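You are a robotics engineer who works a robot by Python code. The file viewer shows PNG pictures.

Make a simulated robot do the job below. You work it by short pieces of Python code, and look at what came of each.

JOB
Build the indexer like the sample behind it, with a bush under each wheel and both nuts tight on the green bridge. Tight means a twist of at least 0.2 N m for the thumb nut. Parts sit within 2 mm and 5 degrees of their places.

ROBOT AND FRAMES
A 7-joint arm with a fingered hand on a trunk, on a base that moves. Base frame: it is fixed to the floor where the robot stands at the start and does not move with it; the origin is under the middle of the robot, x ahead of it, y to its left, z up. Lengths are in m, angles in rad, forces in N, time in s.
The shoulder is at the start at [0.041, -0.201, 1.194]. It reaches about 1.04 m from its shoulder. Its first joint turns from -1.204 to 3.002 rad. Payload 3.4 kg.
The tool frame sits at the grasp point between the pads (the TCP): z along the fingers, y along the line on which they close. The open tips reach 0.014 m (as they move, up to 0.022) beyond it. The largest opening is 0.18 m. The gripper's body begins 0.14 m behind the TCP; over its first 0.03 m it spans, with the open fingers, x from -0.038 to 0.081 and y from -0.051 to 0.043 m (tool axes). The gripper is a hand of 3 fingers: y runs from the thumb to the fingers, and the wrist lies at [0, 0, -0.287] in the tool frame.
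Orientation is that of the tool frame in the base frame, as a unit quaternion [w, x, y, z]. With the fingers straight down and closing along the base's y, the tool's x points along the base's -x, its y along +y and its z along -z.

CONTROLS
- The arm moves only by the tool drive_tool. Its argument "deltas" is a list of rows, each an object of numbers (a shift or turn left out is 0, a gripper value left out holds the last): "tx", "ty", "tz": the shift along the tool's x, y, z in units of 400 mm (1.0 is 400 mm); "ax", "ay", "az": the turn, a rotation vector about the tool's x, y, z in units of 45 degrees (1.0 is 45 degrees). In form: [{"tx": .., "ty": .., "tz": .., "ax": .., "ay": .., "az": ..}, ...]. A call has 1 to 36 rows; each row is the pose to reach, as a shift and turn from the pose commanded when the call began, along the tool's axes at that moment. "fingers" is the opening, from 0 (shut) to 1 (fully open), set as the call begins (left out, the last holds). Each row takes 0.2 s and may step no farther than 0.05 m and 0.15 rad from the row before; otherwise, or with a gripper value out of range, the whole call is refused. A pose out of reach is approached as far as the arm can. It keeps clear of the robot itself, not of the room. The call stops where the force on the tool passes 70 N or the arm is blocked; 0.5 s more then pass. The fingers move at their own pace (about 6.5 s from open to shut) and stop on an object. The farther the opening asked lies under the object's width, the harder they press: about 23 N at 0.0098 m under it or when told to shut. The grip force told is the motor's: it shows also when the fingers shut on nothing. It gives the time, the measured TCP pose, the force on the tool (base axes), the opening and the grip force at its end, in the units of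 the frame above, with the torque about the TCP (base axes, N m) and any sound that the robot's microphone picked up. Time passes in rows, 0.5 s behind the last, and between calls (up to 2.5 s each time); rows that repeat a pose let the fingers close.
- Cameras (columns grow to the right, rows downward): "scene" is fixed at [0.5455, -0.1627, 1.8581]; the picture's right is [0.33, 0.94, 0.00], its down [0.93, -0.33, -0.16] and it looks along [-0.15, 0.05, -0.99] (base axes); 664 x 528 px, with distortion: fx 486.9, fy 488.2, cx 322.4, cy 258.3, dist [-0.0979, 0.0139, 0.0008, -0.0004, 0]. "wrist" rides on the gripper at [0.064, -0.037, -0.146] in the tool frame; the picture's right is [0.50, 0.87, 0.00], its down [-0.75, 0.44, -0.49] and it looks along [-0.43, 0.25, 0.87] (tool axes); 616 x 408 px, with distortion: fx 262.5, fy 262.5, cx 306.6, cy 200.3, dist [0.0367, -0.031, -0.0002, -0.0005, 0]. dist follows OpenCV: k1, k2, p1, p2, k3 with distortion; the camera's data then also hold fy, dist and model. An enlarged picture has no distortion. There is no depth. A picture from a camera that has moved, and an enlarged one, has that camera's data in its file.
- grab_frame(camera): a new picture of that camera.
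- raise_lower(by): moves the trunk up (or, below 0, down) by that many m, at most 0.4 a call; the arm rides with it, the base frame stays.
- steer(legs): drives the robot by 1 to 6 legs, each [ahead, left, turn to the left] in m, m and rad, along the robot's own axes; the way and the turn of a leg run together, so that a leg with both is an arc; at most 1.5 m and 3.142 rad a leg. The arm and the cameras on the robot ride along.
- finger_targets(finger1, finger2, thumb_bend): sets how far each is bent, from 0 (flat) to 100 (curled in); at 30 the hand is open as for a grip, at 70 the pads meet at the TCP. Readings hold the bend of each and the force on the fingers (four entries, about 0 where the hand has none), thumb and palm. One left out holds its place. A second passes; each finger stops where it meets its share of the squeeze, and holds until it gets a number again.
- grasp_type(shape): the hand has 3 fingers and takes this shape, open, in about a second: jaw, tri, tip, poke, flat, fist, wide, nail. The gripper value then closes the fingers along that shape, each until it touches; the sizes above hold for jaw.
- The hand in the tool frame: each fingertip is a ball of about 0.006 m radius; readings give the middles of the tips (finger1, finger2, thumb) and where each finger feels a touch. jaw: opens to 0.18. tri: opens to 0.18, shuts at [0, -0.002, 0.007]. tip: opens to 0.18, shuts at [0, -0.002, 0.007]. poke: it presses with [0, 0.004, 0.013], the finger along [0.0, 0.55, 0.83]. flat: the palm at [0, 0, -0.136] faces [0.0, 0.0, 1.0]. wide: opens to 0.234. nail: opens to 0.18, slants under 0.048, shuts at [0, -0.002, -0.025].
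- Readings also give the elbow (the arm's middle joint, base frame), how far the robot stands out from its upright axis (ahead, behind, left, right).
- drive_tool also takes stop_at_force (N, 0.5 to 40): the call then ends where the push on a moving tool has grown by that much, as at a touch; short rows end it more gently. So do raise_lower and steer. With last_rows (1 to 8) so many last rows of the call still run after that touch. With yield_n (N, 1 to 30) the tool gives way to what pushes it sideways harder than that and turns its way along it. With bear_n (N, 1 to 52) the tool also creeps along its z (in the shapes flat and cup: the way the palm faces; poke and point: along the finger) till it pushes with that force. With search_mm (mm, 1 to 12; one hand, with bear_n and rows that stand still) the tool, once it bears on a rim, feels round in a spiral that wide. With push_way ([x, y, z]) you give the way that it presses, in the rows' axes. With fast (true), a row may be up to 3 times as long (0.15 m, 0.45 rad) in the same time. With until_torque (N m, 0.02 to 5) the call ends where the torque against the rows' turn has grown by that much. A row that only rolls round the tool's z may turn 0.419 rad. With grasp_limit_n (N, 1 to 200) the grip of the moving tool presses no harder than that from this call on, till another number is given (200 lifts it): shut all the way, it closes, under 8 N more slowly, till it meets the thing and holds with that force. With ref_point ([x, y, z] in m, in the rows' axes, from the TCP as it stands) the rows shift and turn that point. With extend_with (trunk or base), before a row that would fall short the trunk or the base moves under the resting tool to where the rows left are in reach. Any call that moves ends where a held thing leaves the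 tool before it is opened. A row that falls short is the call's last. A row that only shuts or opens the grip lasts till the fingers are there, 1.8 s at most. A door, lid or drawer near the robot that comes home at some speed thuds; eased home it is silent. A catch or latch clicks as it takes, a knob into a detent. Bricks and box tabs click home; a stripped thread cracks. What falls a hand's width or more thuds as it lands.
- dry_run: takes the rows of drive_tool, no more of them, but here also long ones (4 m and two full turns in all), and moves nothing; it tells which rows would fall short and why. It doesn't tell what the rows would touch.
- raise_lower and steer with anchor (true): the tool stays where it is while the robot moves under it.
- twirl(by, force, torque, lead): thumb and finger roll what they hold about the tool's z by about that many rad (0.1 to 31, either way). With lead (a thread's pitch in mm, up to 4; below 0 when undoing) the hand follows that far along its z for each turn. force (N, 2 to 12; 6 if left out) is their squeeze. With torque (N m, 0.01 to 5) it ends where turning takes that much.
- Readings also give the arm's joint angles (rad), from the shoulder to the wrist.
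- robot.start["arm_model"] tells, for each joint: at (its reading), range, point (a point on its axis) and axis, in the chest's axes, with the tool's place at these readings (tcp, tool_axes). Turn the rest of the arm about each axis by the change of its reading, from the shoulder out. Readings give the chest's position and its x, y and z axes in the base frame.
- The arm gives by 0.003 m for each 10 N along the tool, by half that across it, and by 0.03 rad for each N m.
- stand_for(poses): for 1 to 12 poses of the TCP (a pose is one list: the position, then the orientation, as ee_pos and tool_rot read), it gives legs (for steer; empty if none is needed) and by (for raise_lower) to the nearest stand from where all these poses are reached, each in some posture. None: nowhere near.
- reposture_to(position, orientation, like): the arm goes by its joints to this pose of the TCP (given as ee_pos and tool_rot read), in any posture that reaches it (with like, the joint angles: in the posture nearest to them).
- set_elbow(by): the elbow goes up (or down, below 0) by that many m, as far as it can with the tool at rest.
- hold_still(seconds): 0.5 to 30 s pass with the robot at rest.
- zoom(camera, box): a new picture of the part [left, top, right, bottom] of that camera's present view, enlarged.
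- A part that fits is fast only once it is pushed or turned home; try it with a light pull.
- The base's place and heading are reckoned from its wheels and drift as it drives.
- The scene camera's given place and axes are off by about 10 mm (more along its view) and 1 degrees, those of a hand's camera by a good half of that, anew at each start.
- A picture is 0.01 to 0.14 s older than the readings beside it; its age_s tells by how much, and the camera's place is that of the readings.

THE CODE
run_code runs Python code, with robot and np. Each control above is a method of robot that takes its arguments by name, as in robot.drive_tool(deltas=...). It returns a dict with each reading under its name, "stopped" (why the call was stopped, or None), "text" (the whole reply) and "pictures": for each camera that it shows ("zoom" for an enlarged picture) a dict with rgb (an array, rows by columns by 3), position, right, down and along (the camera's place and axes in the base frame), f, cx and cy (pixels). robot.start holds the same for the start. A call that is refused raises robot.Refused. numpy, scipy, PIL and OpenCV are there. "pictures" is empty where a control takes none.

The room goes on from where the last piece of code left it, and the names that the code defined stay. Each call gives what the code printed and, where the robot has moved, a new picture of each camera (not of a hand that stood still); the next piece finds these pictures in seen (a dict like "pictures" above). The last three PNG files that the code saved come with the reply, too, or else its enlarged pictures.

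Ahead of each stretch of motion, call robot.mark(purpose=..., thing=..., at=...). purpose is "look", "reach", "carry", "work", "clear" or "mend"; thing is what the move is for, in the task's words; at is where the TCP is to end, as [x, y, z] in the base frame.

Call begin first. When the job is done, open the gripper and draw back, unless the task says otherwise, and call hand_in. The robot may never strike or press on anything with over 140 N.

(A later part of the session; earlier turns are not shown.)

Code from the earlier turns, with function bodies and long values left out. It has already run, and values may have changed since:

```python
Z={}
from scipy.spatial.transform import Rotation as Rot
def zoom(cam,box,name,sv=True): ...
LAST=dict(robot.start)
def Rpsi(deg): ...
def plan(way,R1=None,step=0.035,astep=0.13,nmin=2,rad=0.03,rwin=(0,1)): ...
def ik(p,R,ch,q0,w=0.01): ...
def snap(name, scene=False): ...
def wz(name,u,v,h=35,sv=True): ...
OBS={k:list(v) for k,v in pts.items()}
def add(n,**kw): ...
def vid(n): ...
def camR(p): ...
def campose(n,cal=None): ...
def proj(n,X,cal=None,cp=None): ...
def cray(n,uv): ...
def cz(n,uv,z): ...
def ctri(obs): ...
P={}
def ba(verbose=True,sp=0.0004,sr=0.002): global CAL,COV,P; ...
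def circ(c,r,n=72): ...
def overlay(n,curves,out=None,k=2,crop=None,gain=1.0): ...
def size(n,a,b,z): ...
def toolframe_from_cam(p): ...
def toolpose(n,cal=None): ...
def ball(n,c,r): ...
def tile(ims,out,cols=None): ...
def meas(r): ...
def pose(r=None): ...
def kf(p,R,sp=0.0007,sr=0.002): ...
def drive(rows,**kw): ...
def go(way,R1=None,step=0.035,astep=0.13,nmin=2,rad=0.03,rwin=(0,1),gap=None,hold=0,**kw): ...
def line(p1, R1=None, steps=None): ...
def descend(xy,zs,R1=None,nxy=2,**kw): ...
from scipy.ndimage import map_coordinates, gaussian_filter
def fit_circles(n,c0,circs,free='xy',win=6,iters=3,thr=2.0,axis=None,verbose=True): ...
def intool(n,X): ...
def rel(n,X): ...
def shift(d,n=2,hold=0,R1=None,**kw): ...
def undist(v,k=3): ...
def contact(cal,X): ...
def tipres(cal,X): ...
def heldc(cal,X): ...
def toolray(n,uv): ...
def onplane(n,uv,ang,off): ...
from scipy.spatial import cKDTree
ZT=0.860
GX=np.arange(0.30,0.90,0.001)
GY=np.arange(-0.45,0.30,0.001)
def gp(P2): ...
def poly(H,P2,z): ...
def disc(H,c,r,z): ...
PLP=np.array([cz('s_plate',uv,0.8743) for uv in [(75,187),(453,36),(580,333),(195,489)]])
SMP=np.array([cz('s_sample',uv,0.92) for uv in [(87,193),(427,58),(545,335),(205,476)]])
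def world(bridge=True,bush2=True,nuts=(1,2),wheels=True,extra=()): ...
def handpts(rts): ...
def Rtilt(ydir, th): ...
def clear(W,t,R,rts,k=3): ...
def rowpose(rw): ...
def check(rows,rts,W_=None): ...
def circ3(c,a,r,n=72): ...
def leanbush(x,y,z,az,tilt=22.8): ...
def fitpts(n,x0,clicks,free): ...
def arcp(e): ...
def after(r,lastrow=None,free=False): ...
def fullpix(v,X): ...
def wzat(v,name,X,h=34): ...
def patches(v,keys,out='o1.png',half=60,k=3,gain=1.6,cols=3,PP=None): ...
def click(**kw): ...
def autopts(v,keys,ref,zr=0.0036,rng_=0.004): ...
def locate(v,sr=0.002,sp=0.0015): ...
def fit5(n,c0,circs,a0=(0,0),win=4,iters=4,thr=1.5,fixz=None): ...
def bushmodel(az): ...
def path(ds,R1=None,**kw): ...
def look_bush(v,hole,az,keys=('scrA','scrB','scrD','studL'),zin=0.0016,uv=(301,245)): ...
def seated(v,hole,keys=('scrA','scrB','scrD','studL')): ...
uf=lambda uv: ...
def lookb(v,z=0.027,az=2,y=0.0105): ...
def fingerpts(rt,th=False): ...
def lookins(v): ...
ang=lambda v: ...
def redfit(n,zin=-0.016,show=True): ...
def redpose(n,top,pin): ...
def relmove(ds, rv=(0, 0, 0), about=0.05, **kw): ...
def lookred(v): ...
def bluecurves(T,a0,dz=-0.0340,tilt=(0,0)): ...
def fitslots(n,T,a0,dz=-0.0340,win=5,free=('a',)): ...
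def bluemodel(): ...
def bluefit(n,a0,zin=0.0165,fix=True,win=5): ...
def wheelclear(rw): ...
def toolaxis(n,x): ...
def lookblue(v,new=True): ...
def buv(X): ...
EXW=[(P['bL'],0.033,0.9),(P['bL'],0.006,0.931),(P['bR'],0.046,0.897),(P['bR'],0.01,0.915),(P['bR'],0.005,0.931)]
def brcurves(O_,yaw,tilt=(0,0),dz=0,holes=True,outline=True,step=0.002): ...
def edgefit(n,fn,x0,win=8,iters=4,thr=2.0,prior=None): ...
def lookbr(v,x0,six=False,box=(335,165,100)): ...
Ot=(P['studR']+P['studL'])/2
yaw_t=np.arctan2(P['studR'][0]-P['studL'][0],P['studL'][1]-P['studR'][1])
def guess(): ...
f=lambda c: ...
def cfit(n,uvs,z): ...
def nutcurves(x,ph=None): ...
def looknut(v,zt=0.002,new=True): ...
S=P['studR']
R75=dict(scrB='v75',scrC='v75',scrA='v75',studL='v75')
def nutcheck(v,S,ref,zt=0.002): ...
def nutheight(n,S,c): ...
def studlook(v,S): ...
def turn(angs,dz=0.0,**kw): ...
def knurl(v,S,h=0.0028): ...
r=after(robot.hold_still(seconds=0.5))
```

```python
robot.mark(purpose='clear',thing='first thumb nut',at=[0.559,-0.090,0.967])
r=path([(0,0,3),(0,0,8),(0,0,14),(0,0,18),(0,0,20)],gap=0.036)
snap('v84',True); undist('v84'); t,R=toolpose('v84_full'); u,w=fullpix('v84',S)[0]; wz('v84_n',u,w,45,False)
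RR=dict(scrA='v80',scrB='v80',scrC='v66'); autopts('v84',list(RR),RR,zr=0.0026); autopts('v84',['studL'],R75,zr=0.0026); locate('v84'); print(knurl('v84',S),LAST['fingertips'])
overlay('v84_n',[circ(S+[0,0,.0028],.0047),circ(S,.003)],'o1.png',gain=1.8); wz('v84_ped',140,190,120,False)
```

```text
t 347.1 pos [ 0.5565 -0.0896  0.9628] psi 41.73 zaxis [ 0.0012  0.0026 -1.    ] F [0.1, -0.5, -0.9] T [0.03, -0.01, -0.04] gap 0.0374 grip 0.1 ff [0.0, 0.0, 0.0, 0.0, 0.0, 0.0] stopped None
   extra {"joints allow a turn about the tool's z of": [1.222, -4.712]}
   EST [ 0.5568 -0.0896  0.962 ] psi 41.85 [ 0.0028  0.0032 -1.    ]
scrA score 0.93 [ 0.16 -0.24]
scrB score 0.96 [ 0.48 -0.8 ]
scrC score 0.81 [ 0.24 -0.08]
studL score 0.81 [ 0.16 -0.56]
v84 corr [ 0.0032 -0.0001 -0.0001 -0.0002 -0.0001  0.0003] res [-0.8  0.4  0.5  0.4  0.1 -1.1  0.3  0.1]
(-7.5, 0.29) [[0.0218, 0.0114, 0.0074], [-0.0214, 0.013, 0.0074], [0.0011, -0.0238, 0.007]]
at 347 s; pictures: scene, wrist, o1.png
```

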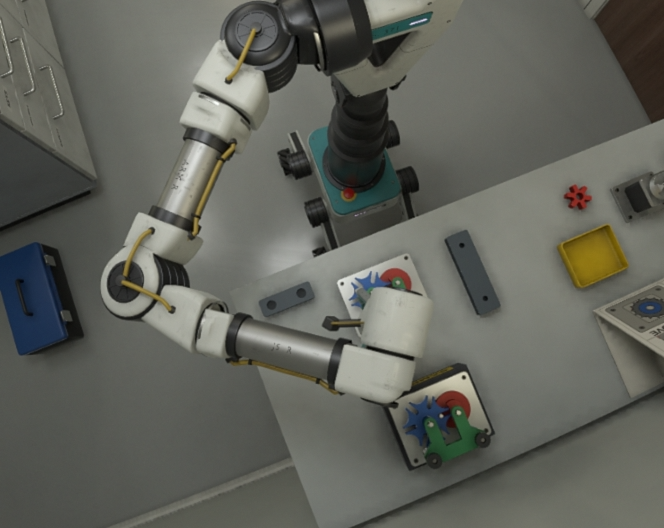

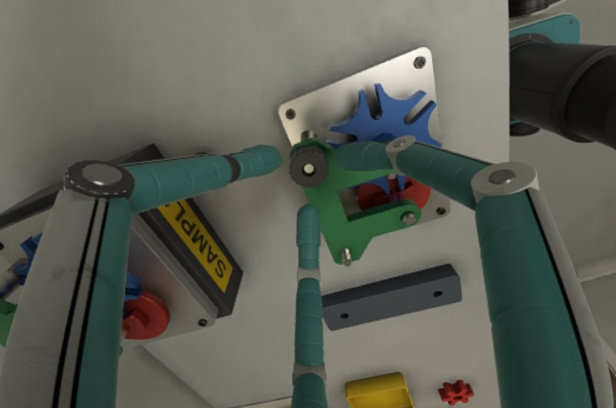

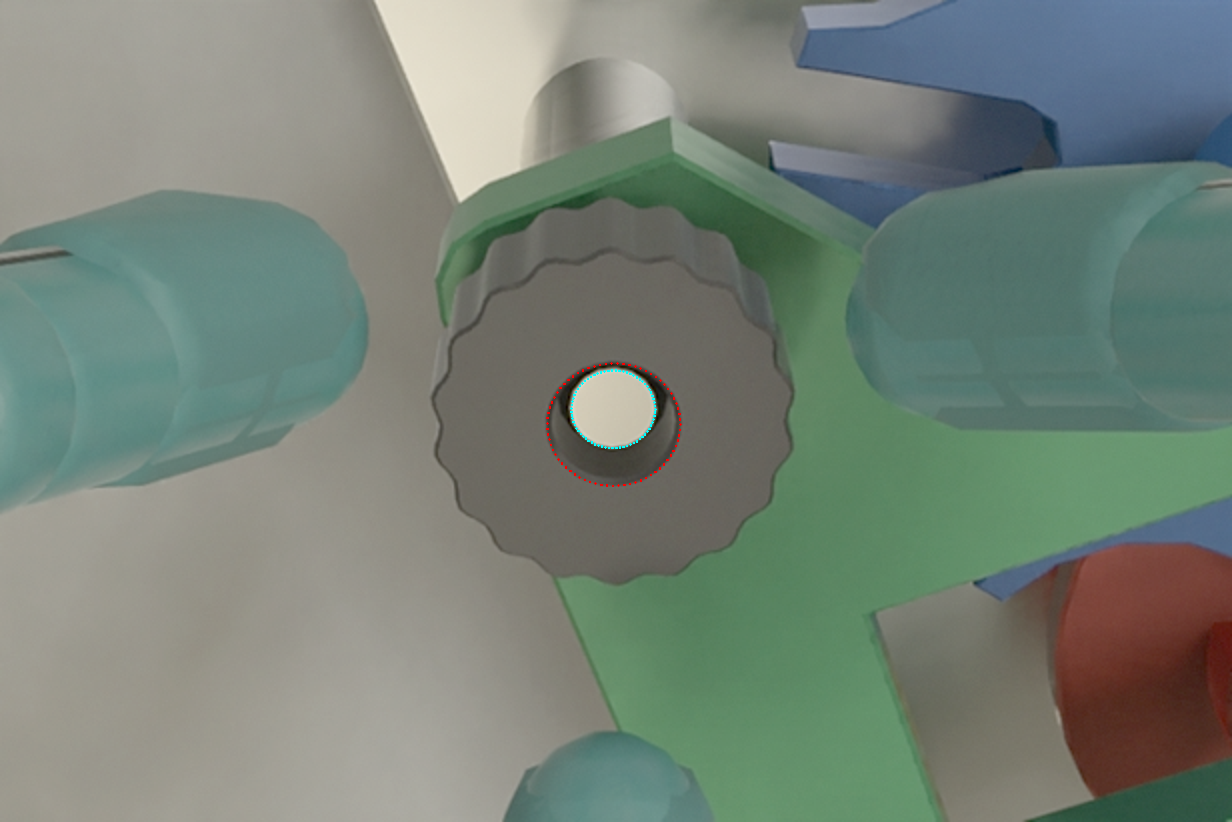

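```python
h=lambda a:((a[0]+.5)/2-.5,(a[1]+.5)/2-.5)
print(ctri([('v79_ped',h((284,187))),('v80_ped',h((523,111)))]),ctri([('v79_ped',h((197,411))),('v80_ped',h((321,174)))]),ctri([('v79_ped',h((1055,383))),('v80_ped',h((709,670)))]),cz('v79_ped',h((1127,625)),0.92))
c79=fit_circles('v79_nut2',P['nut2'],[(0,0.0047,0,360)],win=8); c80=fit_circles('v80_nut2',P['nut2'],[(0,0.0047,0,360)],win=8)
A=cz('v79_ped',h((284,187)),0.86); B=cz('v79_ped',h((1055,383)),0.86); print(A,B,PLP)
def world2():
    global SMP
    H=np.zeros((len(GX),len(GY))); poly(H,[[0.388,-0.35],[0.899,-0.35],[0.899,0.299],[0.388,0.299]],ZT); poly(H,PLP,0.8743)
    e=np.array([0.14,0.0057]); poly(H,[A[:2],B[:2],B[:2]+e,A[:2]+e],0.920); poly(H,np.array(PLP)[:,:2]+[0.2502,0.0102],0.9345)
    for k in 'AB': disc(H,P['smpScr'+k],0.0045,0.9375)
    disc(H,P['smpBlue'],0.046,0.958);disc(H,P['smpBlue'],0.012,0.991);disc(H,P['smpRed'],0.012,0.991);disc(H,P['smpRed'],0.034,0.96); poly(H,[[0.75,-0.10],[0.82,-0.10],[0.82,0.025],[0.75,0.025]],1.003)
    for c,r,z in EXW+[(P['studR'],0.013,0.9412),(P['studL'],0.004,0.9383)]: disc(H,c,r,z)
    poly(H,brcurves(Ot,yaw_t,holes=False)[0],0.925)
    from scipy.ndimage import minimum_filter
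    X,Y=np.meshgrid(GX,GY,indexing='ij'); ok=H>0; pts=[np.c_[X[ok],Y[ok],H[ok]]]; lo=np.maximum(minimum_filter(H,3),ZT); e=(H-lo)>0.002
    pts=[pts[0][pts[0][:,2]>ZT+0.001]]
    for x,y,a,b in zip(X[e],Y[e],lo[e],H[e]): z=np.arange(a,b,0.002); pts.append(np.c_[x+0*z,y+0*z,z])
    return H,cKDTree(np.vstack(pts))
W=world2(); N2=(c79+c80+P['nut2'])/3; print(N2)
for ps in range(0,125,5): print(ps,[clear(W,np.r_[N2[:2],0.878],Rpsi(ps),(rt,)*3,1)[0] for rt in (17.5,21.5,24)])
```

```text
(array([ 0.6928, -0.1262,  0.8615]), [0.1, 0.1]) (array([ 0.6926, -0.1257,  0.9193]), [0.47, 0.47]) (array([0.6856, 0.0489, 0.861 ]), [0.32, 0.32]) [0.6851 0.0483 0.92  ]
v79_nut2 fit [ 0.6574 -0.094   0.8758] n 48 / 90 med 0.36
v80_nut2 fit [ 0.6579 -0.0933  0.8758] n 73 / 90 med 0.51
[ 0.694  -0.1263  0.86  ] [0.6862 0.0494 0.86  ] [[ 0.4501 -0.1276  0.8743]
 [ 0.4436  0.0311  0.8743]
 [ 0.5673  0.0355  0.8743]
 [ 0.5737 -0.1234  0.8743]]
[ 0.6577 -0.0936  0.8758]
0 [('f29', -14.1), ('f29', -16.5), ('f29', -18.2)]
5 [('f210', -13.6), ('f29', -15.2), ('f29', -16.7)]
10 [('f210', -12.2), ('f210', -12.8), ('f29', -14.1)]
15 [('f210', -10.5), ('f210', -11.6), ('f210', -12.3)]
20 [('f210', -6.5), ('f210', -8.0), ('f210', -9.2)]
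25 [('f211', -3.6), ('f210', -4.7), ('f210', -5.8)]
30 [('f211', -0.9), ('f211', -2.1), ('f210', -3.0)]
35 [('th10', 1.2), ('th10', 1.4), ('f210', 0.9)]
40 [('th10', -2.8), ('th10', -2.9), ('th8', -2.7)]
45 [('th10', -6.4), ('th10', -7.0), ('th9', -6.9)]
50 [('th10', -9.0), ('th10', -11.2), ('th9', -10.8)]
55 [('th10', -11.7), ('th10', -12.8), ('th9', -13.7)]
60 [('th10', -13.6), ('th9', -14.4), ('th9', -16.0)]
65 [('th9', -14.6), ('th9', -16.5), ('th9', -18.0)]
70 [('th9', -16.3), ('th9', -18.9), ('th9', -19.9)]
75 [('th9', -17.5), ('th9', -20.2), ('th9', -20.5)]
80 [('th9', -18.3), ('th9', -20.6), ('th8', -21.2)]
85 [('th9', -18.8), ('th9', -21.3), ('th9', -21.8)]
90 [('th9', -19.0), ('th9', -21.4), ('th9', -22.0)]
95 [('th9', -19.4), ('th9', -21.3), ('th8', -22.3)]
100 [('th9', -19.3), ('th9', -21.0), ('th8', -22.2)]
105 [('th9', -18.5), ('th9', -20.6), ('th8', -21.3)]
110 [('th9', -17.3), ('th9', -19.9), ('th9', -20.3)]
115 [('th9', -15.8), ('th9', -18.3), ('th9', -20.0)]
120 [('th9', -14.1), ('th9', -16.5), ('th9', -18.2)]
at 347 s; pictures: none, as the robot has not moved
```

```python
def Rlean(ps,th,az=2.5): return Rot.from_rotvec(-np.radians(th)*np.array([-np.sin(np.radians(az)),np.cos(np.radians(az)),0])).as_matrix()@Rpsi(ps)
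for th in (3,4,5):
    for ps in (33,35,37,39): print(th,ps,Rlean(ps,th)[:,2].round(3),clear(W,np.r_[N2[:2],0.878],Rlean(ps,th),(22.5,)*3,2))
R2=Rlean(36,4); G2=np.r_[N2[:2],0.8710]-R2@[0,0,0.007]; print(G2)
rows=plan([[G2[0]-0.012,G2[1],0.966],[G2[0]-0.001,G2[1],0.897]],R2,step=0.028,rad=0.04); check(rows,(23,)*3)
```

```text
3 33 [ 0.052  0.002 -0.999] [('f210', 1.9), ('f211', 2.6)]
3 35 [ 0.052  0.002 -0.999] [('th8', 2.7), ('th9', 2.9)]
3 37 [ 0.052  0.002 -0.999] [('th8', 1.1), ('th9', 1.2)]
3 39 [ 0.052  0.002 -0.999] [('th8', -0.5), ('th9', -0.5)]
4 33 [ 0.07   0.003 -0.998] [('f210', 2.6), ('f29', 3.2)]
4 35 [ 0.07   0.003 -0.998] [('th8', 3.1), ('th9', 3.4)]
4 37 [ 0.07   0.003 -0.998] [('th8', 1.5), ('th9', 1.7)]
4 39 [ 0.07   0.003 -0.998] [('th8', -0.0), ('th9', 0.0)]
5 33 [ 0.087  0.004 -0.996] [('f210', 3.3), ('f29', 3.8)]
5 35 [ 0.087  0.004 -0.996] [('th8', 3.6), ('th9', 3.9)]
5 37 [ 0.087  0.004 -0.996] [('th8', 2.0), ('th9', 2.2)]
5 39 [ 0.087  0.004 -0.996] [('th8', 0.4), ('th9', 0.6)]
[ 0.6572 -0.0936  0.878 ]
[('f11', 7.8), ('f11', 6.9), ('f11', 14.2), ('f14', 29.8), ('th4', 28.6), ('th4', 14.4), ('th7', 6.1), ('th8', 4.2)]
at 347 s; pictures: none, as the robot has not moved
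```

```python
R2=Rlean(34.3,4); G2=np.r_[N2[:2],0.8710]-R2@[0,0,0.007]
robot.mark(purpose='reach',thing='second thumb nut',at=[float(a) for a in G2])
r=go([[G2[0]-0.012,G2[1],0.966],[G2[0]-0.002,G2[1],0.899]],R2,step=0.026,rad=0.04,gap=0.032,grasp_limit_n=7.9)
def nuttable(v):
    snap(v,True); undist(v); n=v+'_n'; u,w=fullpix(v,N2)[0]; wz(n,u,w,45,False); t,R=toolpose(n); c=looknut(v,zt=t[2]-N2[2],new=False); return cz(n,proj(n,c)[0],N2[2]),t,R
c,t,R=nuttable('v85'); print(c,t); zoom('scene',[345,330,445,410],'S85')
```

```text
8 rows
t 349.2 pos [ 0.6538 -0.0938  0.9016] psi 34.33 zaxis [ 0.0658  0.0036 -0.9978] F [-0.4, 0.1, -0.5] T [-0.01, 0.01, 0.02] gap 0.0313 grip 0.1 ff [0.0, 0.0, 0.1, 0.0, 0.0, 0.1] stopped None
   extra {"joints allow a turn about the tool's z of": [1.222, -4.712]}
   EST [ 0.6546 -0.0942  0.9002] psi 34.30 [ 0.0686  0.003  -0.9976]
nut in tool [-0.8  -0.04 24.91] [[0.0196, 0.011, 0.0065], [-0.0193, 0.0103, 0.0075], [0.0004, -0.0216, 0.0071]]
[ 0.6567 -0.0949  0.8758] [ 0.6544 -0.0954  0.9007]
at 349 s; pictures: scene, wrist, o1.png, S85.png
```

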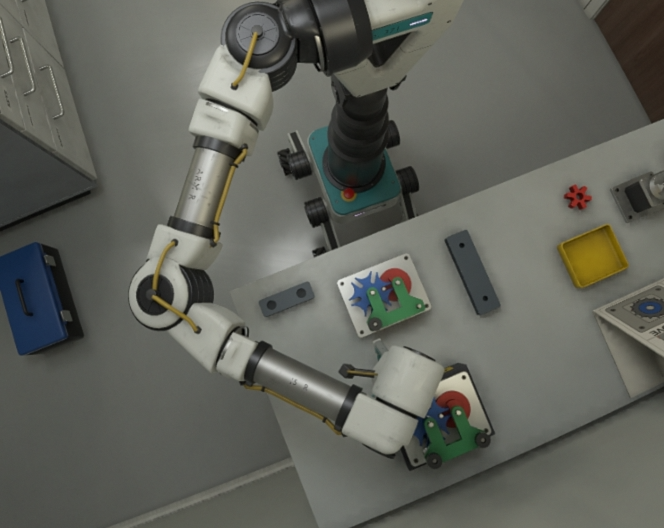

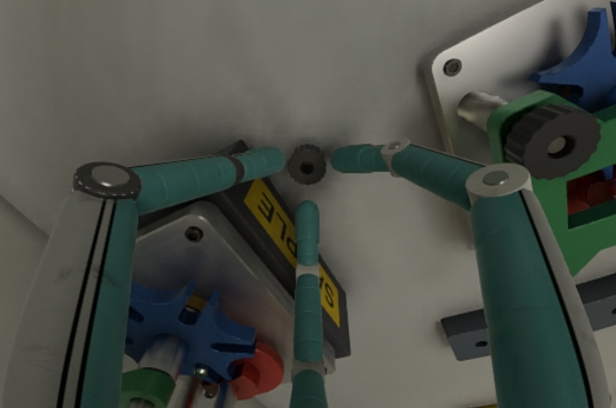

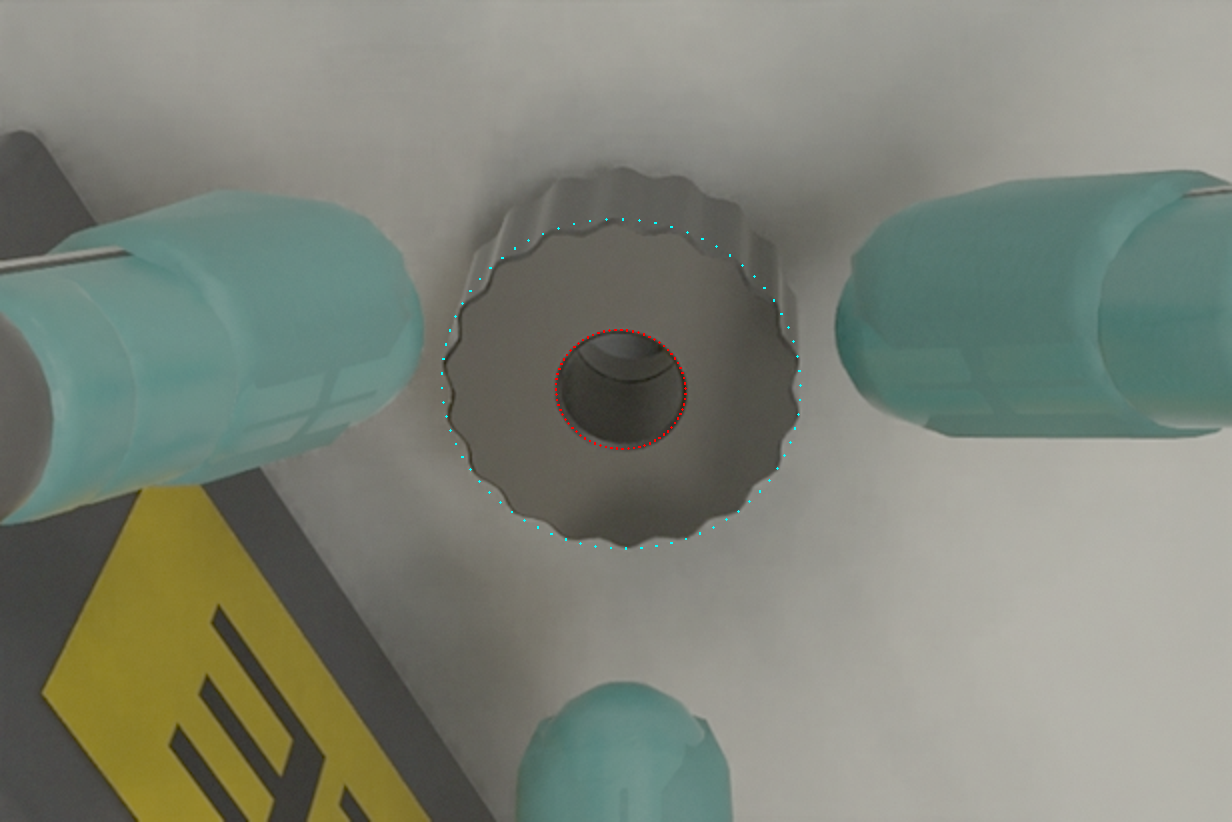

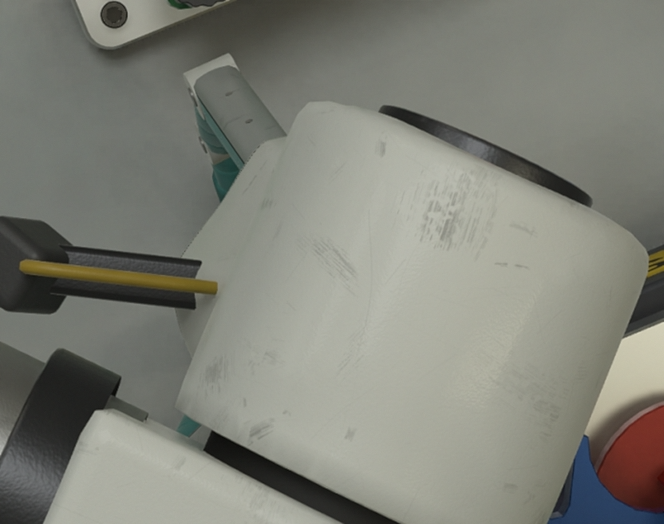

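```python
wz('v85_nR',540,135,48,False)
r=path([np.array([1.8,0.5,-22.5])*s for s in (0.18,0.38,0.58,0.76,0.9,1.0)],stop_at_force=2)
c,t,R=nuttable('v86'); e=(np.r_[c[:2],0.871]-(t+R@[0,0,0.007]))*1000; print(e)
if not r['stopped'] and np.hypot(*e[:2])<1.5 and abs(e[2])<1.2:
    r=path([(0,0,0)]*4,gap=0.017,grasp_limit_n=7.9); c,t,R=nuttable('v87')
overlay('v85_nR',[],'o2.png',gain=1.8)
```

```text
t 350.8 pos [ 0.6578 -0.0932  0.878 ] psi 34.33 zaxis [ 0.0658  0.0036 -0.9978] F [-0.2, -0.8, -0.1] T [0.01, -0.01, -0.01] gap 0.0313 grip 0.0 ff [0.0, 0.1, 0.0, 0.0, 0.1, 0.0] stopped None
   extra {"joints allow a turn about the tool's z of": [1.222, -4.712]}
   EST [ 0.6569 -0.0935  0.8777] psi 34.30 [ 0.0679  0.0032 -0.9977]
nut in tool [ 1.25 -0.15  1.34] [[0.0196, 0.011, 0.0065], [-0.0193, 0.0103, 0.0075], [0.0004, -0.0216, 0.0071]]
[-1.3184 -0.8553  0.7776]
at 351 s; pictures: scene, wrist, o1.png, o2.png
```

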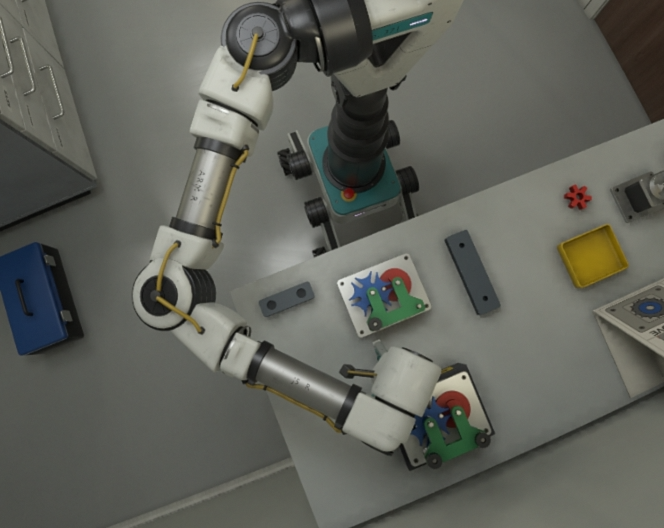

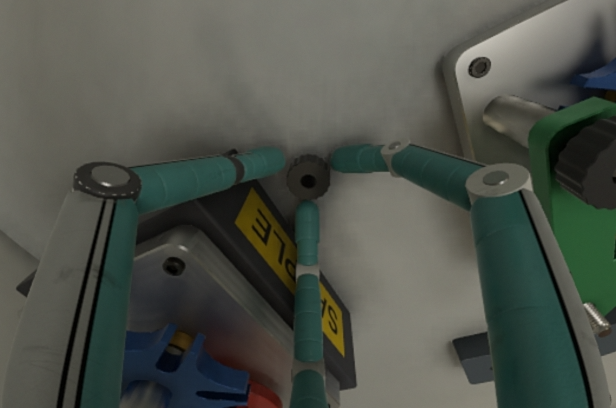

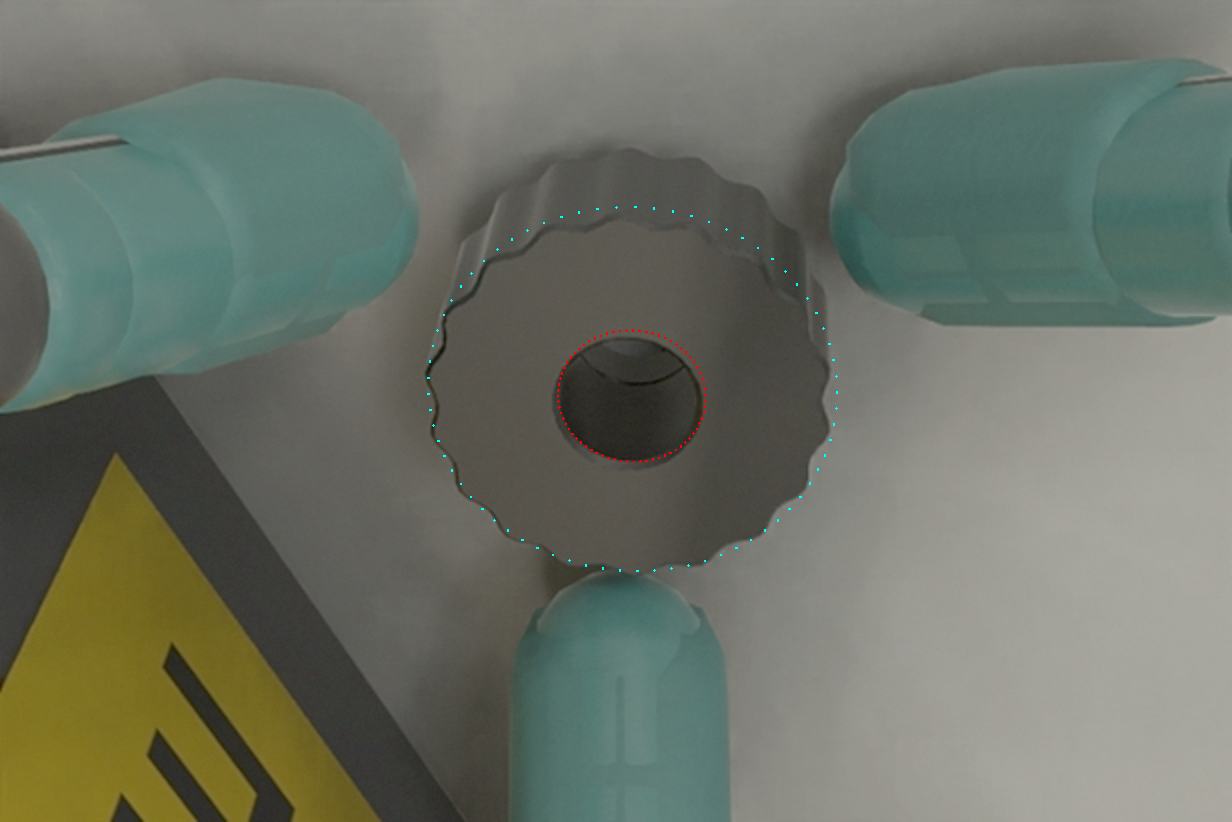

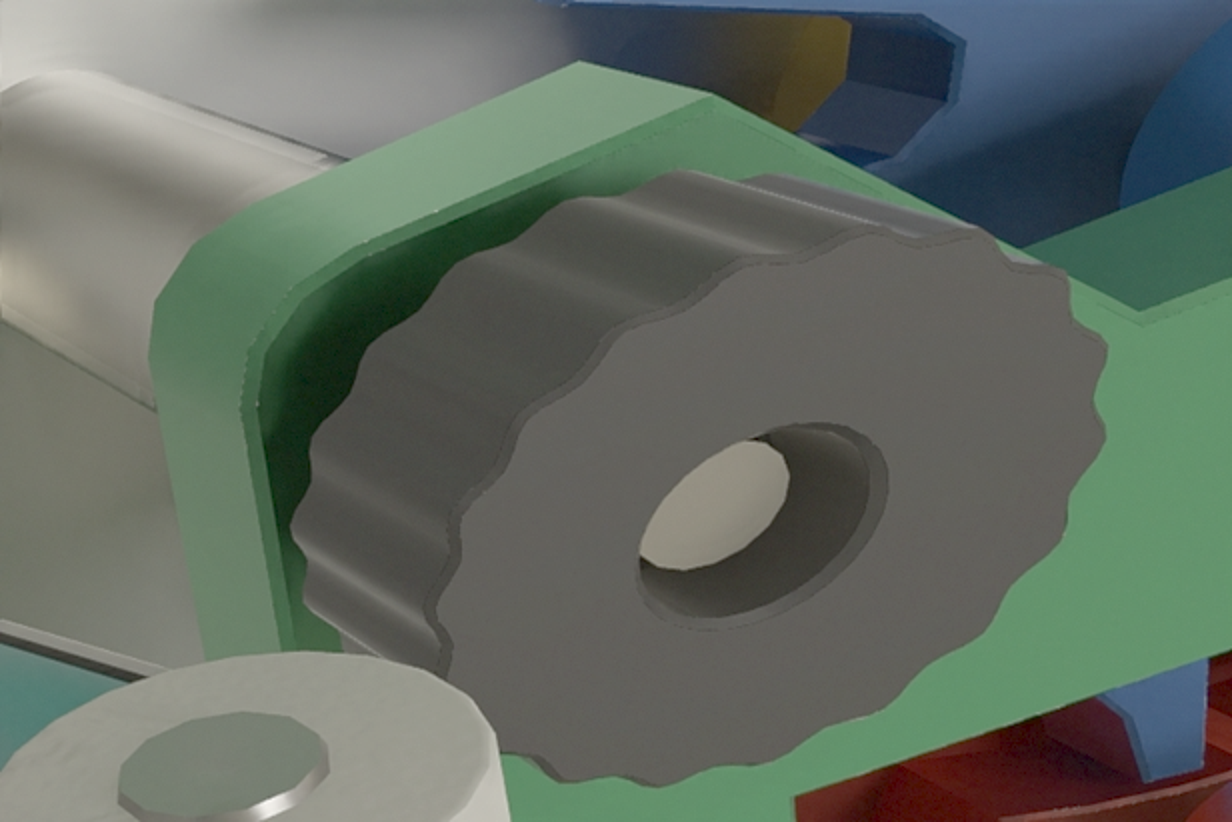

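```python
r=path([(-1.0,-0.5,0.6)]*4,gap=0.017,grasp_limit_n=7.9); c,t,R=nuttable('v87')
SL=P['studL']; R3=Rot.from_euler('z',120,degrees=True).as_matrix()@R2; nb=R2.T@(c-t); T3=SL+[0,0,0.0202]-R3@nb; print(nb,T3)
p0,Ra=pose(); rows=plan([p0+[-0.007,0,0.075],[0.615,-0.06,0.995],[T3[0]+0.004,T3[1]-0.004,0.985],T3],R3,step=0.026,astep=0.148,rad=0.035,rwin=(0.24,0.97)); print(len(rows)); check(rows,(17.5,)*3)
```

```text
t 352.0 pos [ 0.6559 -0.0934  0.8793] psi 34.33 zaxis [ 0.0658  0.0036 -0.9978] F [0.0, 0.5, 0.0] T [-0.01, -0.01, 0.01] gap 0.0234 grip 8.0 ff [6.6, 6.6, 0.1, 0.0, 6.8, 0.0] stopped None
   extra {'mean force': [-0.12, -0.21, 0.22], 'touch': [[0.0124, 0.0069, 0.0068], [-0.0112, 0.007, 0.0067], [0.0001, -0.012, 0.0053]], "joints allow a turn about the tool's z of": [1.222, -4.712]}
   EST [ 0.656  -0.094   0.8784] psi 34.30 [ 0.0677  0.0033 -0.9977]
nut in tool [-0.13  1.35  2.13] [[0.0151, 0.0094, 0.007], [-0.0154, 0.009, 0.0071], [-0.0002, -0.0153, 0.0056]]
[-0.0001  0.0014  0.0021] [0.5534 0.0021 0.9605]
28
[('th10', 6.0), ('th10', 6.2), ('th9', 6.7), ('th8', 7.3), ('th8', 7.9), ('th8', 10.9), ('th6', 15.5), ('th4', 20.3), ('th5', 26.9), ('th3', 31.5), ('th3', 37.8), ('th6', 42.0), ('th5', 46.4), ('f12', 48.3), ('f12', 48.8), ('f11', 48.7), ('f11', 48.4), ('f11', 48.6), ('f21', 42.0), ('f21', 36.7), ('f21', 33.2), ('f21', 30.1), ('f21', 26.8), ('f11', 22.4), ('f11', 18.0), ('f11', 15.1), ('f11', 13.5), ('f11', 13.0)]
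at 352 s; pictures: scene, wrist, o1.png
```

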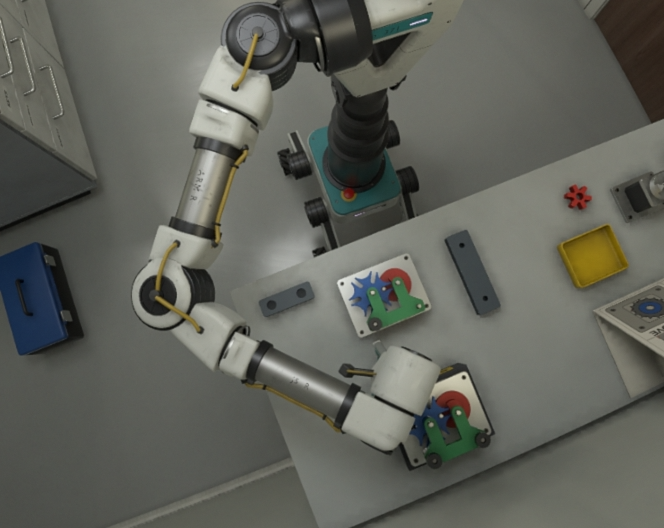

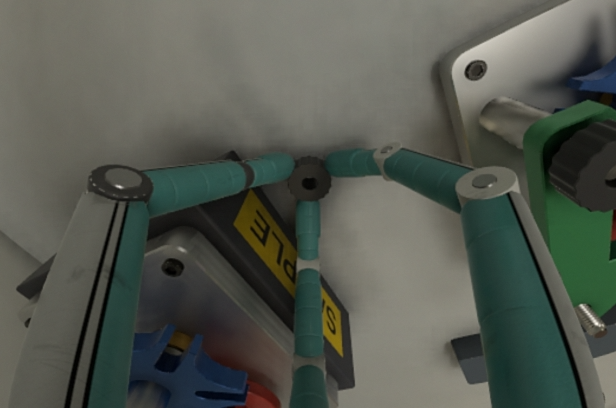

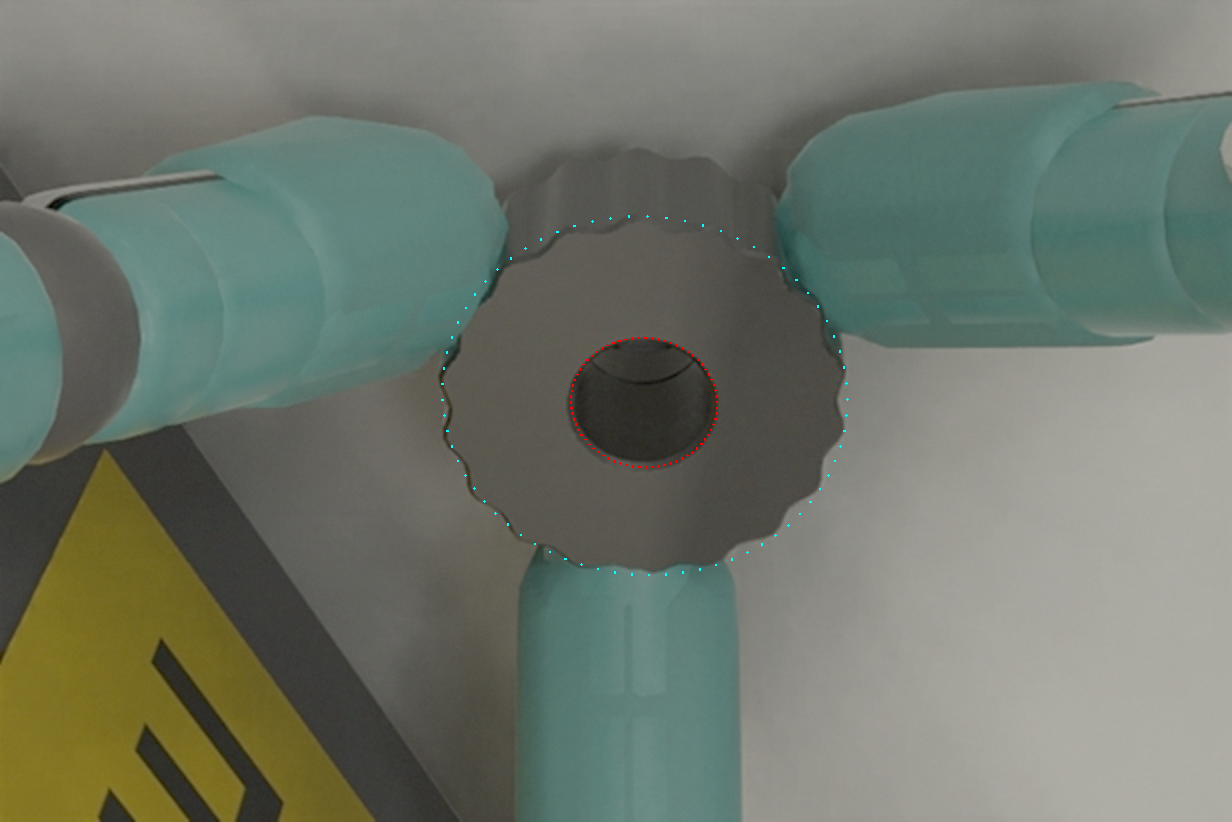

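```python
R3=Rpsi(154); T3=SL+[0,0,0.0204]-R3@np.array([-0.1e-3,1.3e-3,2.0e-3])
robot.mark(purpose='carry',thing='second thumb nut onto the left stud',at=[float(SL[0]),float(SL[1]),0.948])
p0,Ra=pose(); r=go([p0+[-0.007,0,0.075],[0.615,-0.06,0.990],[T3[0]+0.004,T3[1]-0.004,0.983],T3],R3,step=0.026,astep=0.148,rad=0.035,rwin=(0.24,0.97))
c=looknut('v88'); R88=dict(scrA='v80',scrB='v80',scrC='v66',scrD='v18'); autopts('v88',list(R88),R88,zr=0.0026)
n=wzat('v88','studR',S); cs=fit_circles(n,S+[0,0,0.0028],[(0,0.0047,0,360)],win=8); overlay(n,[circ(cs,.0047),circ(cs-[0,0,.0028],.003)],'o2.png',gain=1.8)
locate('v88'); c=looknut('v88',new=False); print('nut-stud',(c-SL)*1000,toolpose('v88_n')[1][:,2])
```

```text
28 rows
t 358.1 pos [0.5523 0.0016 0.9607] psi 153.98 zaxis [-0.0014 -0.0058 -1.    ] F [-0.5, 0.1, -1.2] T [-0.01, 0.0, -0.03] gap 0.0231 grip 8.2 ff [6.8, 6.7, 0.1, 0.1, 6.4, 0.0] stopped None
   extra {'touch': [[0.012, 0.0077, 0.0072], [-0.0112, 0.0075, 0.0065], [-0.0007, -0.0121, 0.0076]], "joints allow a turn about the tool's z of": [2.967, -2.967]}
   EST [0.5526 0.002  0.9603] psi 153.99 [-0.0003 -0.0006 -1.    ]
nut in tool [-0.22  0.68  2.  ] [[0.0151, 0.0094, 0.007], [-0.015, 0.0075, 0.0075], [0.0001, -0.0166, 0.0073]]
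scrA score 0.70 [-1.12  0.56]
scrB score 0.69 [-1.2  0.8]
scrC score 0.75 [-0.48  0.72]
scrD score 0.76 [-0.56  1.04]
v88_studR fit [ 0.5571 -0.0885  0.9411] n 10 / 90 med 0.46
v88 corr [ 0.0001 -0.0014  0.0001  0.0003 -0.001  -0.0006] res [ 0.1 -0.7  0.2  0.6 -0.3 -0. ]
nut in tool [-0.21  0.5   2.  ] [[0.0151, 0.0094, 0.007], [-0.015, 0.0075, 0.0075], [0.0001, -0.0166, 0.0073]]
nut-stud [-1.1376 -0.2987 18.837 ] [-0.0009 -0.002  -1.    ]
at 358 s; pictures: scene, wrist, o2.png, o1.png
```

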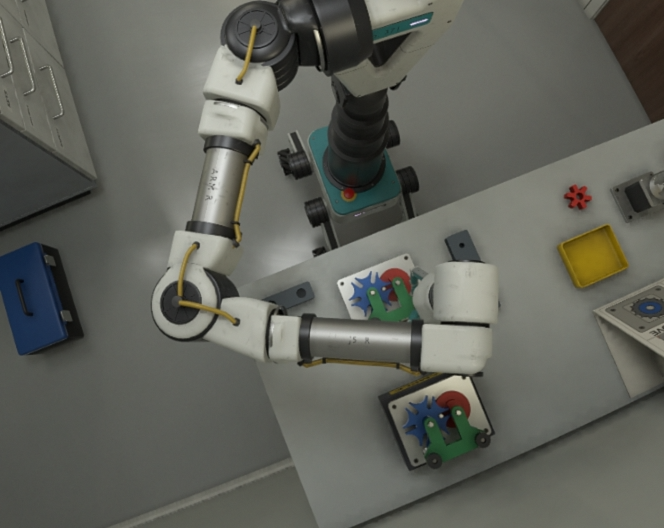

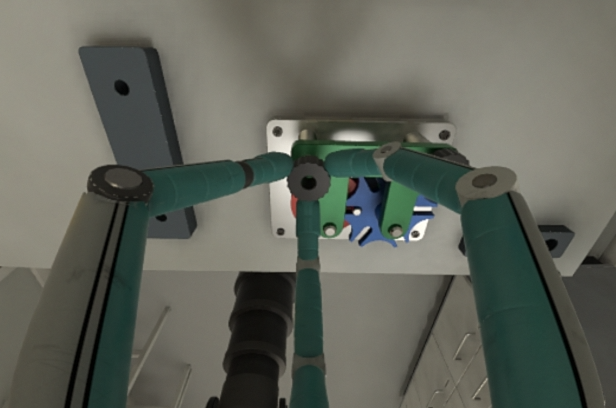

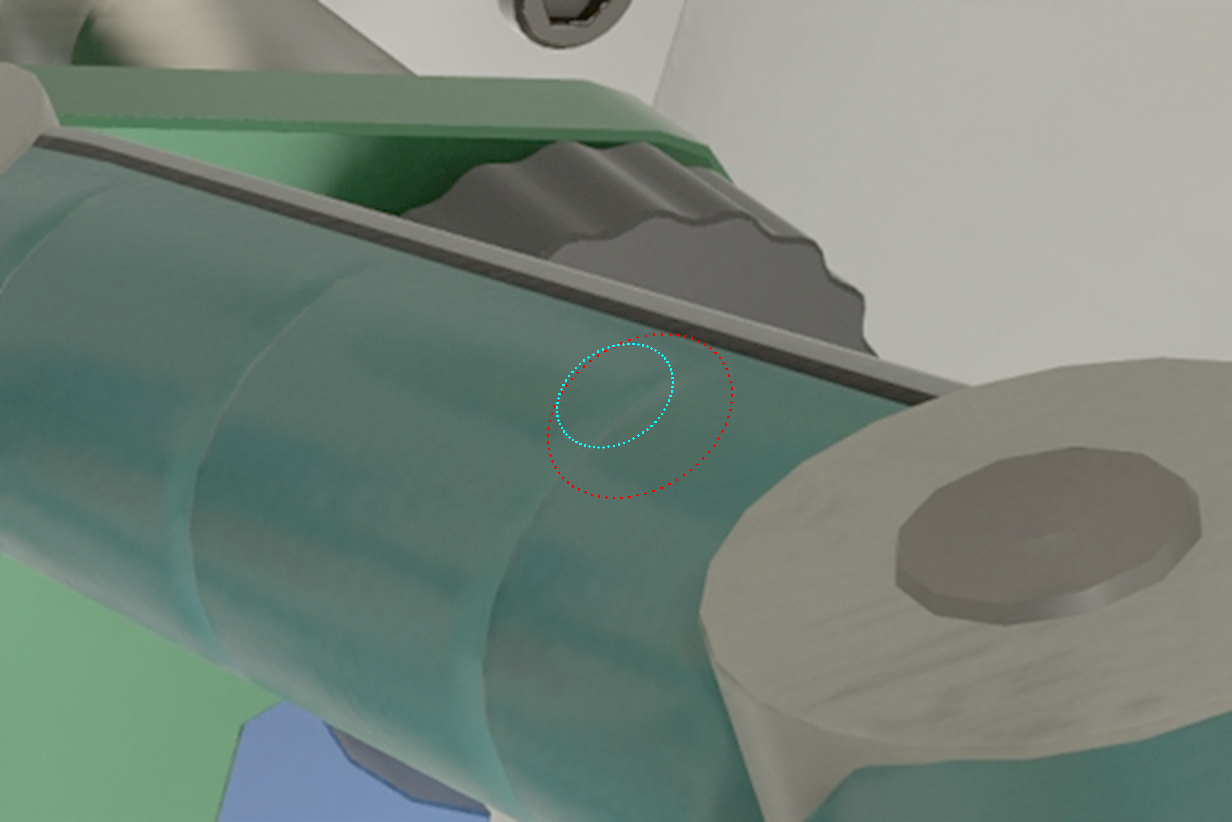

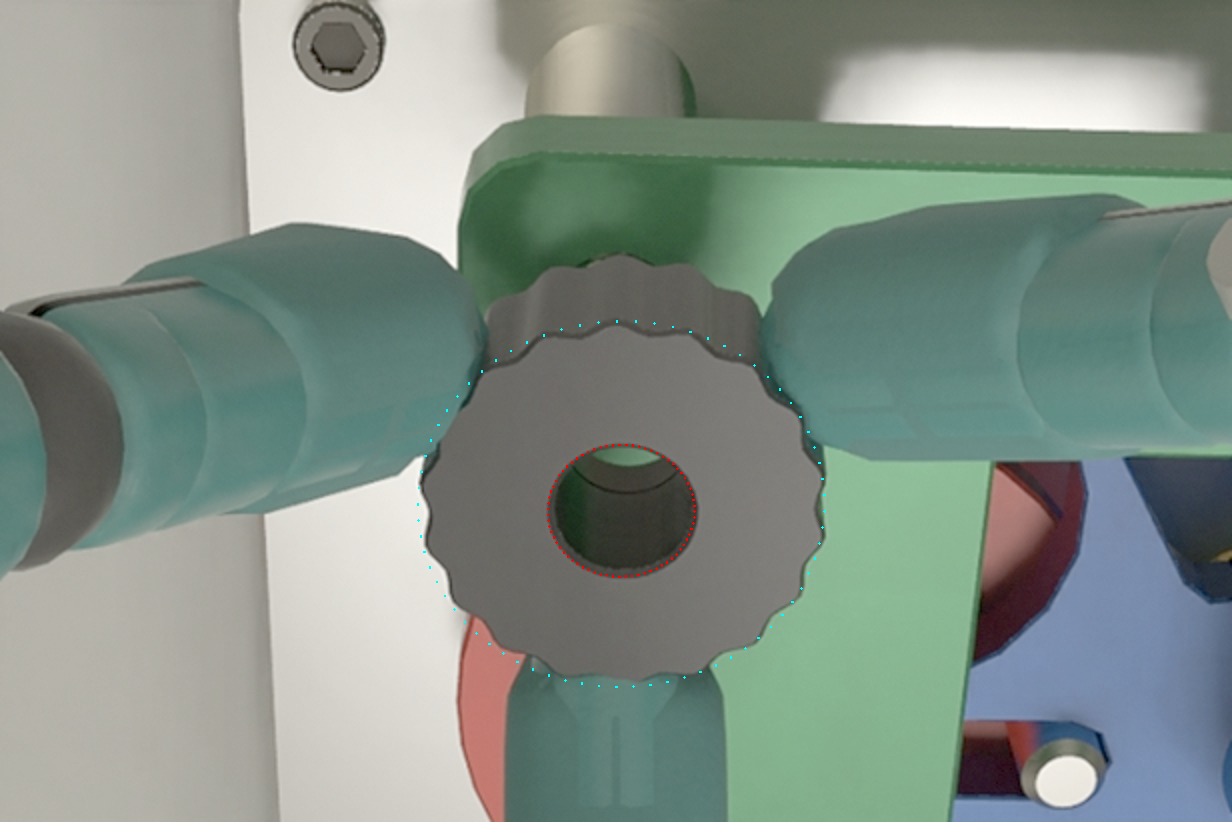

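```python
for k in ('scrA','scrB'):
    if not any(vid(o[0])=='v88' for o in OBS[k]): add('v88_'+k,**{k:tuple(proj('v88_'+k,P[k])[0])})
RR=dict(scrA='v88',scrB='v88',scrC='v88',scrD='v88')
r=path([(0.8,0.6,-z) for z in (1,2.5,4,6,8,9.5,10.5,11.2,11.9,12.6)],stop_at_force=2.5)
c=nutcheck('v89',SL,RR)
```

```text
t 360.1 pos [0.5533 0.0026 0.953 ] psi 153.98 zaxis [-0.0028 -0.0034 -1.    ] F [-0.8, -0.7, 1.2] T [0.01, 0.02, 0.01] gap 0.0235 grip 7.8 ff [7.3, 7.7, 0.0, 0.1, 6.4, 0.1] stopped stopped in row 7: the force on the tool changed by as much as was asked; the commanded pose now lies on the row's line, as far along as the tool got
   extra {'touch': [[0.0122, 0.0061, 0.0071], [-0.0111, 0.0075, 0.0058], [0.0002, -0.0127, 0.0062]], "joints allow a turn about the tool's z of": [2.967, -2.967], 'stopped in row 7': "the force on the tool changed by as much as was asked; the commanded pose now lies on the row's line, as far along as the tool got"}
   EST [0.5531 0.0031 0.9526] psi 153.99 [-0.0008 -0.0011 -1.    ]
nut in tool [-0.2   0.42  2.  ] [[0.0151, 0.0094, 0.007], [-0.0142, 0.0077, 0.0056], [0.0001, -0.0166, 0.0073]]
scrA score 0.99 [0.16 1.2 ]
scrB score 0.98 [0.32 0.8 ]
scrC score 0.96 [0.16 1.36]
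scrD score 0.97 [0.   0.88]
v89 corr [ 0.0002 -0.0009 -0.0006  0.0001 -0.001   0.0007] res [ 0.2 -0.8 -0.3  0.2  0.1  0.6 -0.1 -0.2]
nut in tool [-0.2   0.42  2.  ] [[0.0151, 0.0094, 0.007], [-0.0142, 0.0077, 0.0056], [0.0001, -0.0166, 0.0073]]
nut-stud [-0.06  1.28 12.68] tcp-stud [ 0.31  1.57 14.68] [-0.0021 -0.0025 -1.    ]
at 360 s; pictures: scene, wrist, o1.png
```

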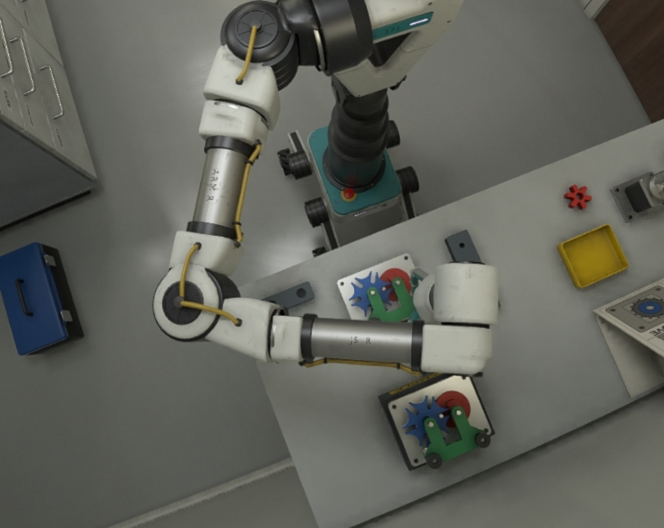

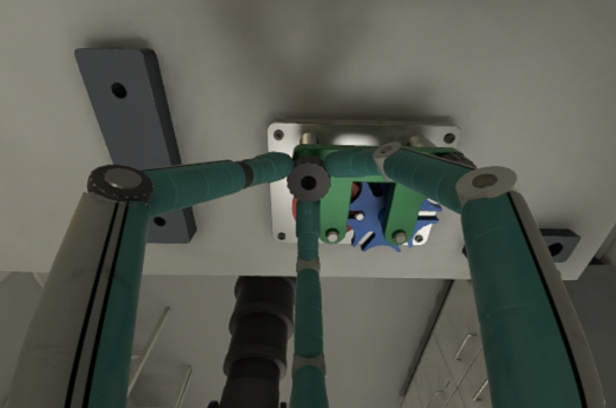

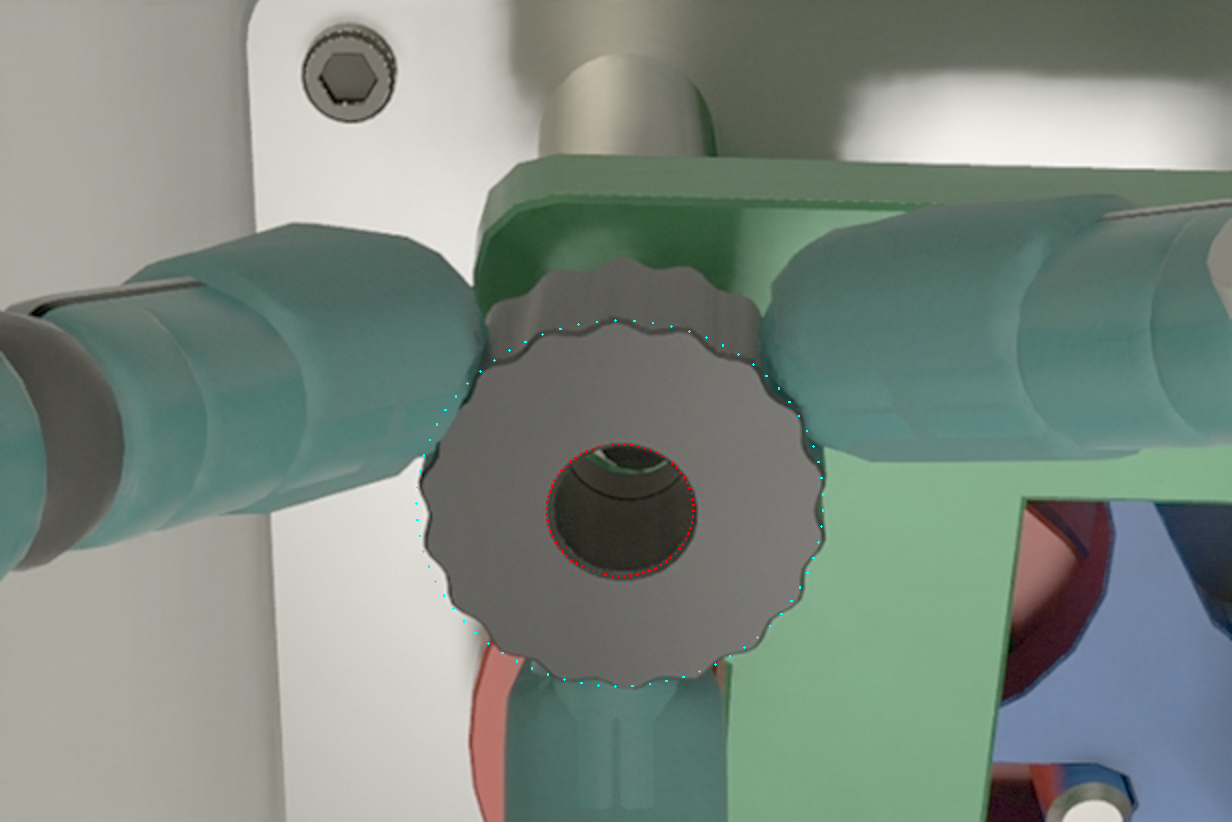

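```python
r=path([(0.2,-1.1,0)]+[(0.2,-1.1,-z) for z in (0.7,1.6,2.5,3.3,4.0,4.6,5.2,5.8)],stop_at_force=3)
c=nutcheck('v90',SL,RR)
```

```text
t 362.8 pos [0.5526 0.0008 0.9475] psi 153.87 zaxis [-0.0063 -0.0006 -1.    ] F [-3.0, 1.7, 0.1] T [0.05, 0.04, 0.03] gap 0.024 grip 7.8 ff [6.3, 7.7, 0.0, 0.0, 6.5, 0.1] stopped stopped in row 9: the force on the tool changed by as much as was asked; the commanded pose now lies on the row's line, as far along as the tool got
   extra {'touch': [[0.0105, 0.007, 0.0058], [-0.0121, 0.007, 0.0068], [-0.0002, -0.0115, 0.0068]], "joints allow a turn about the tool's z of": [2.967, -2.967], 'stopped in row 9': "the force on the tool changed by as much as was asked; the commanded pose now lies on the row's line, as far along as the tool got"}
   EST [0.5532 0.0013 0.9465] psi 153.97 [-0.0016 -0.0011 -1.    ]
nut in tool [-1.1   0.76  2.  ] [[0.0139, 0.0091, 0.0064], [-0.0153, 0.0082, 0.0066], [0.0001, -0.0166, 0.0073]]
scrA score 0.99 [1.36 0.96]
scrB score 0.98 [1.6  0.64]
scrC score 0.96 [1.28 1.04]
scrD score 0.97 [1.28 0.56]
v90 corr [ 0.0004 -0.0007  0.0002 -0.0011 -0.0007  0.0006] res [ 0.  -0.5  0.1  0.2  0.2  0.4 -0.2 -0.1]
nut in tool [-1.11  0.76  2.  ] [[0.0139, 0.0091, 0.0064], [-0.0153, 0.0082, 0.0066], [0.0001, -0.0166, 0.0073]]
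nut-stud [-1.23 -0.12  6.09] tcp-stud [0.1  0.08 8.09] [-0.0014 -0.0006 -1.    ]
at 363 s; pictures: scene, wrist, o1.png
```

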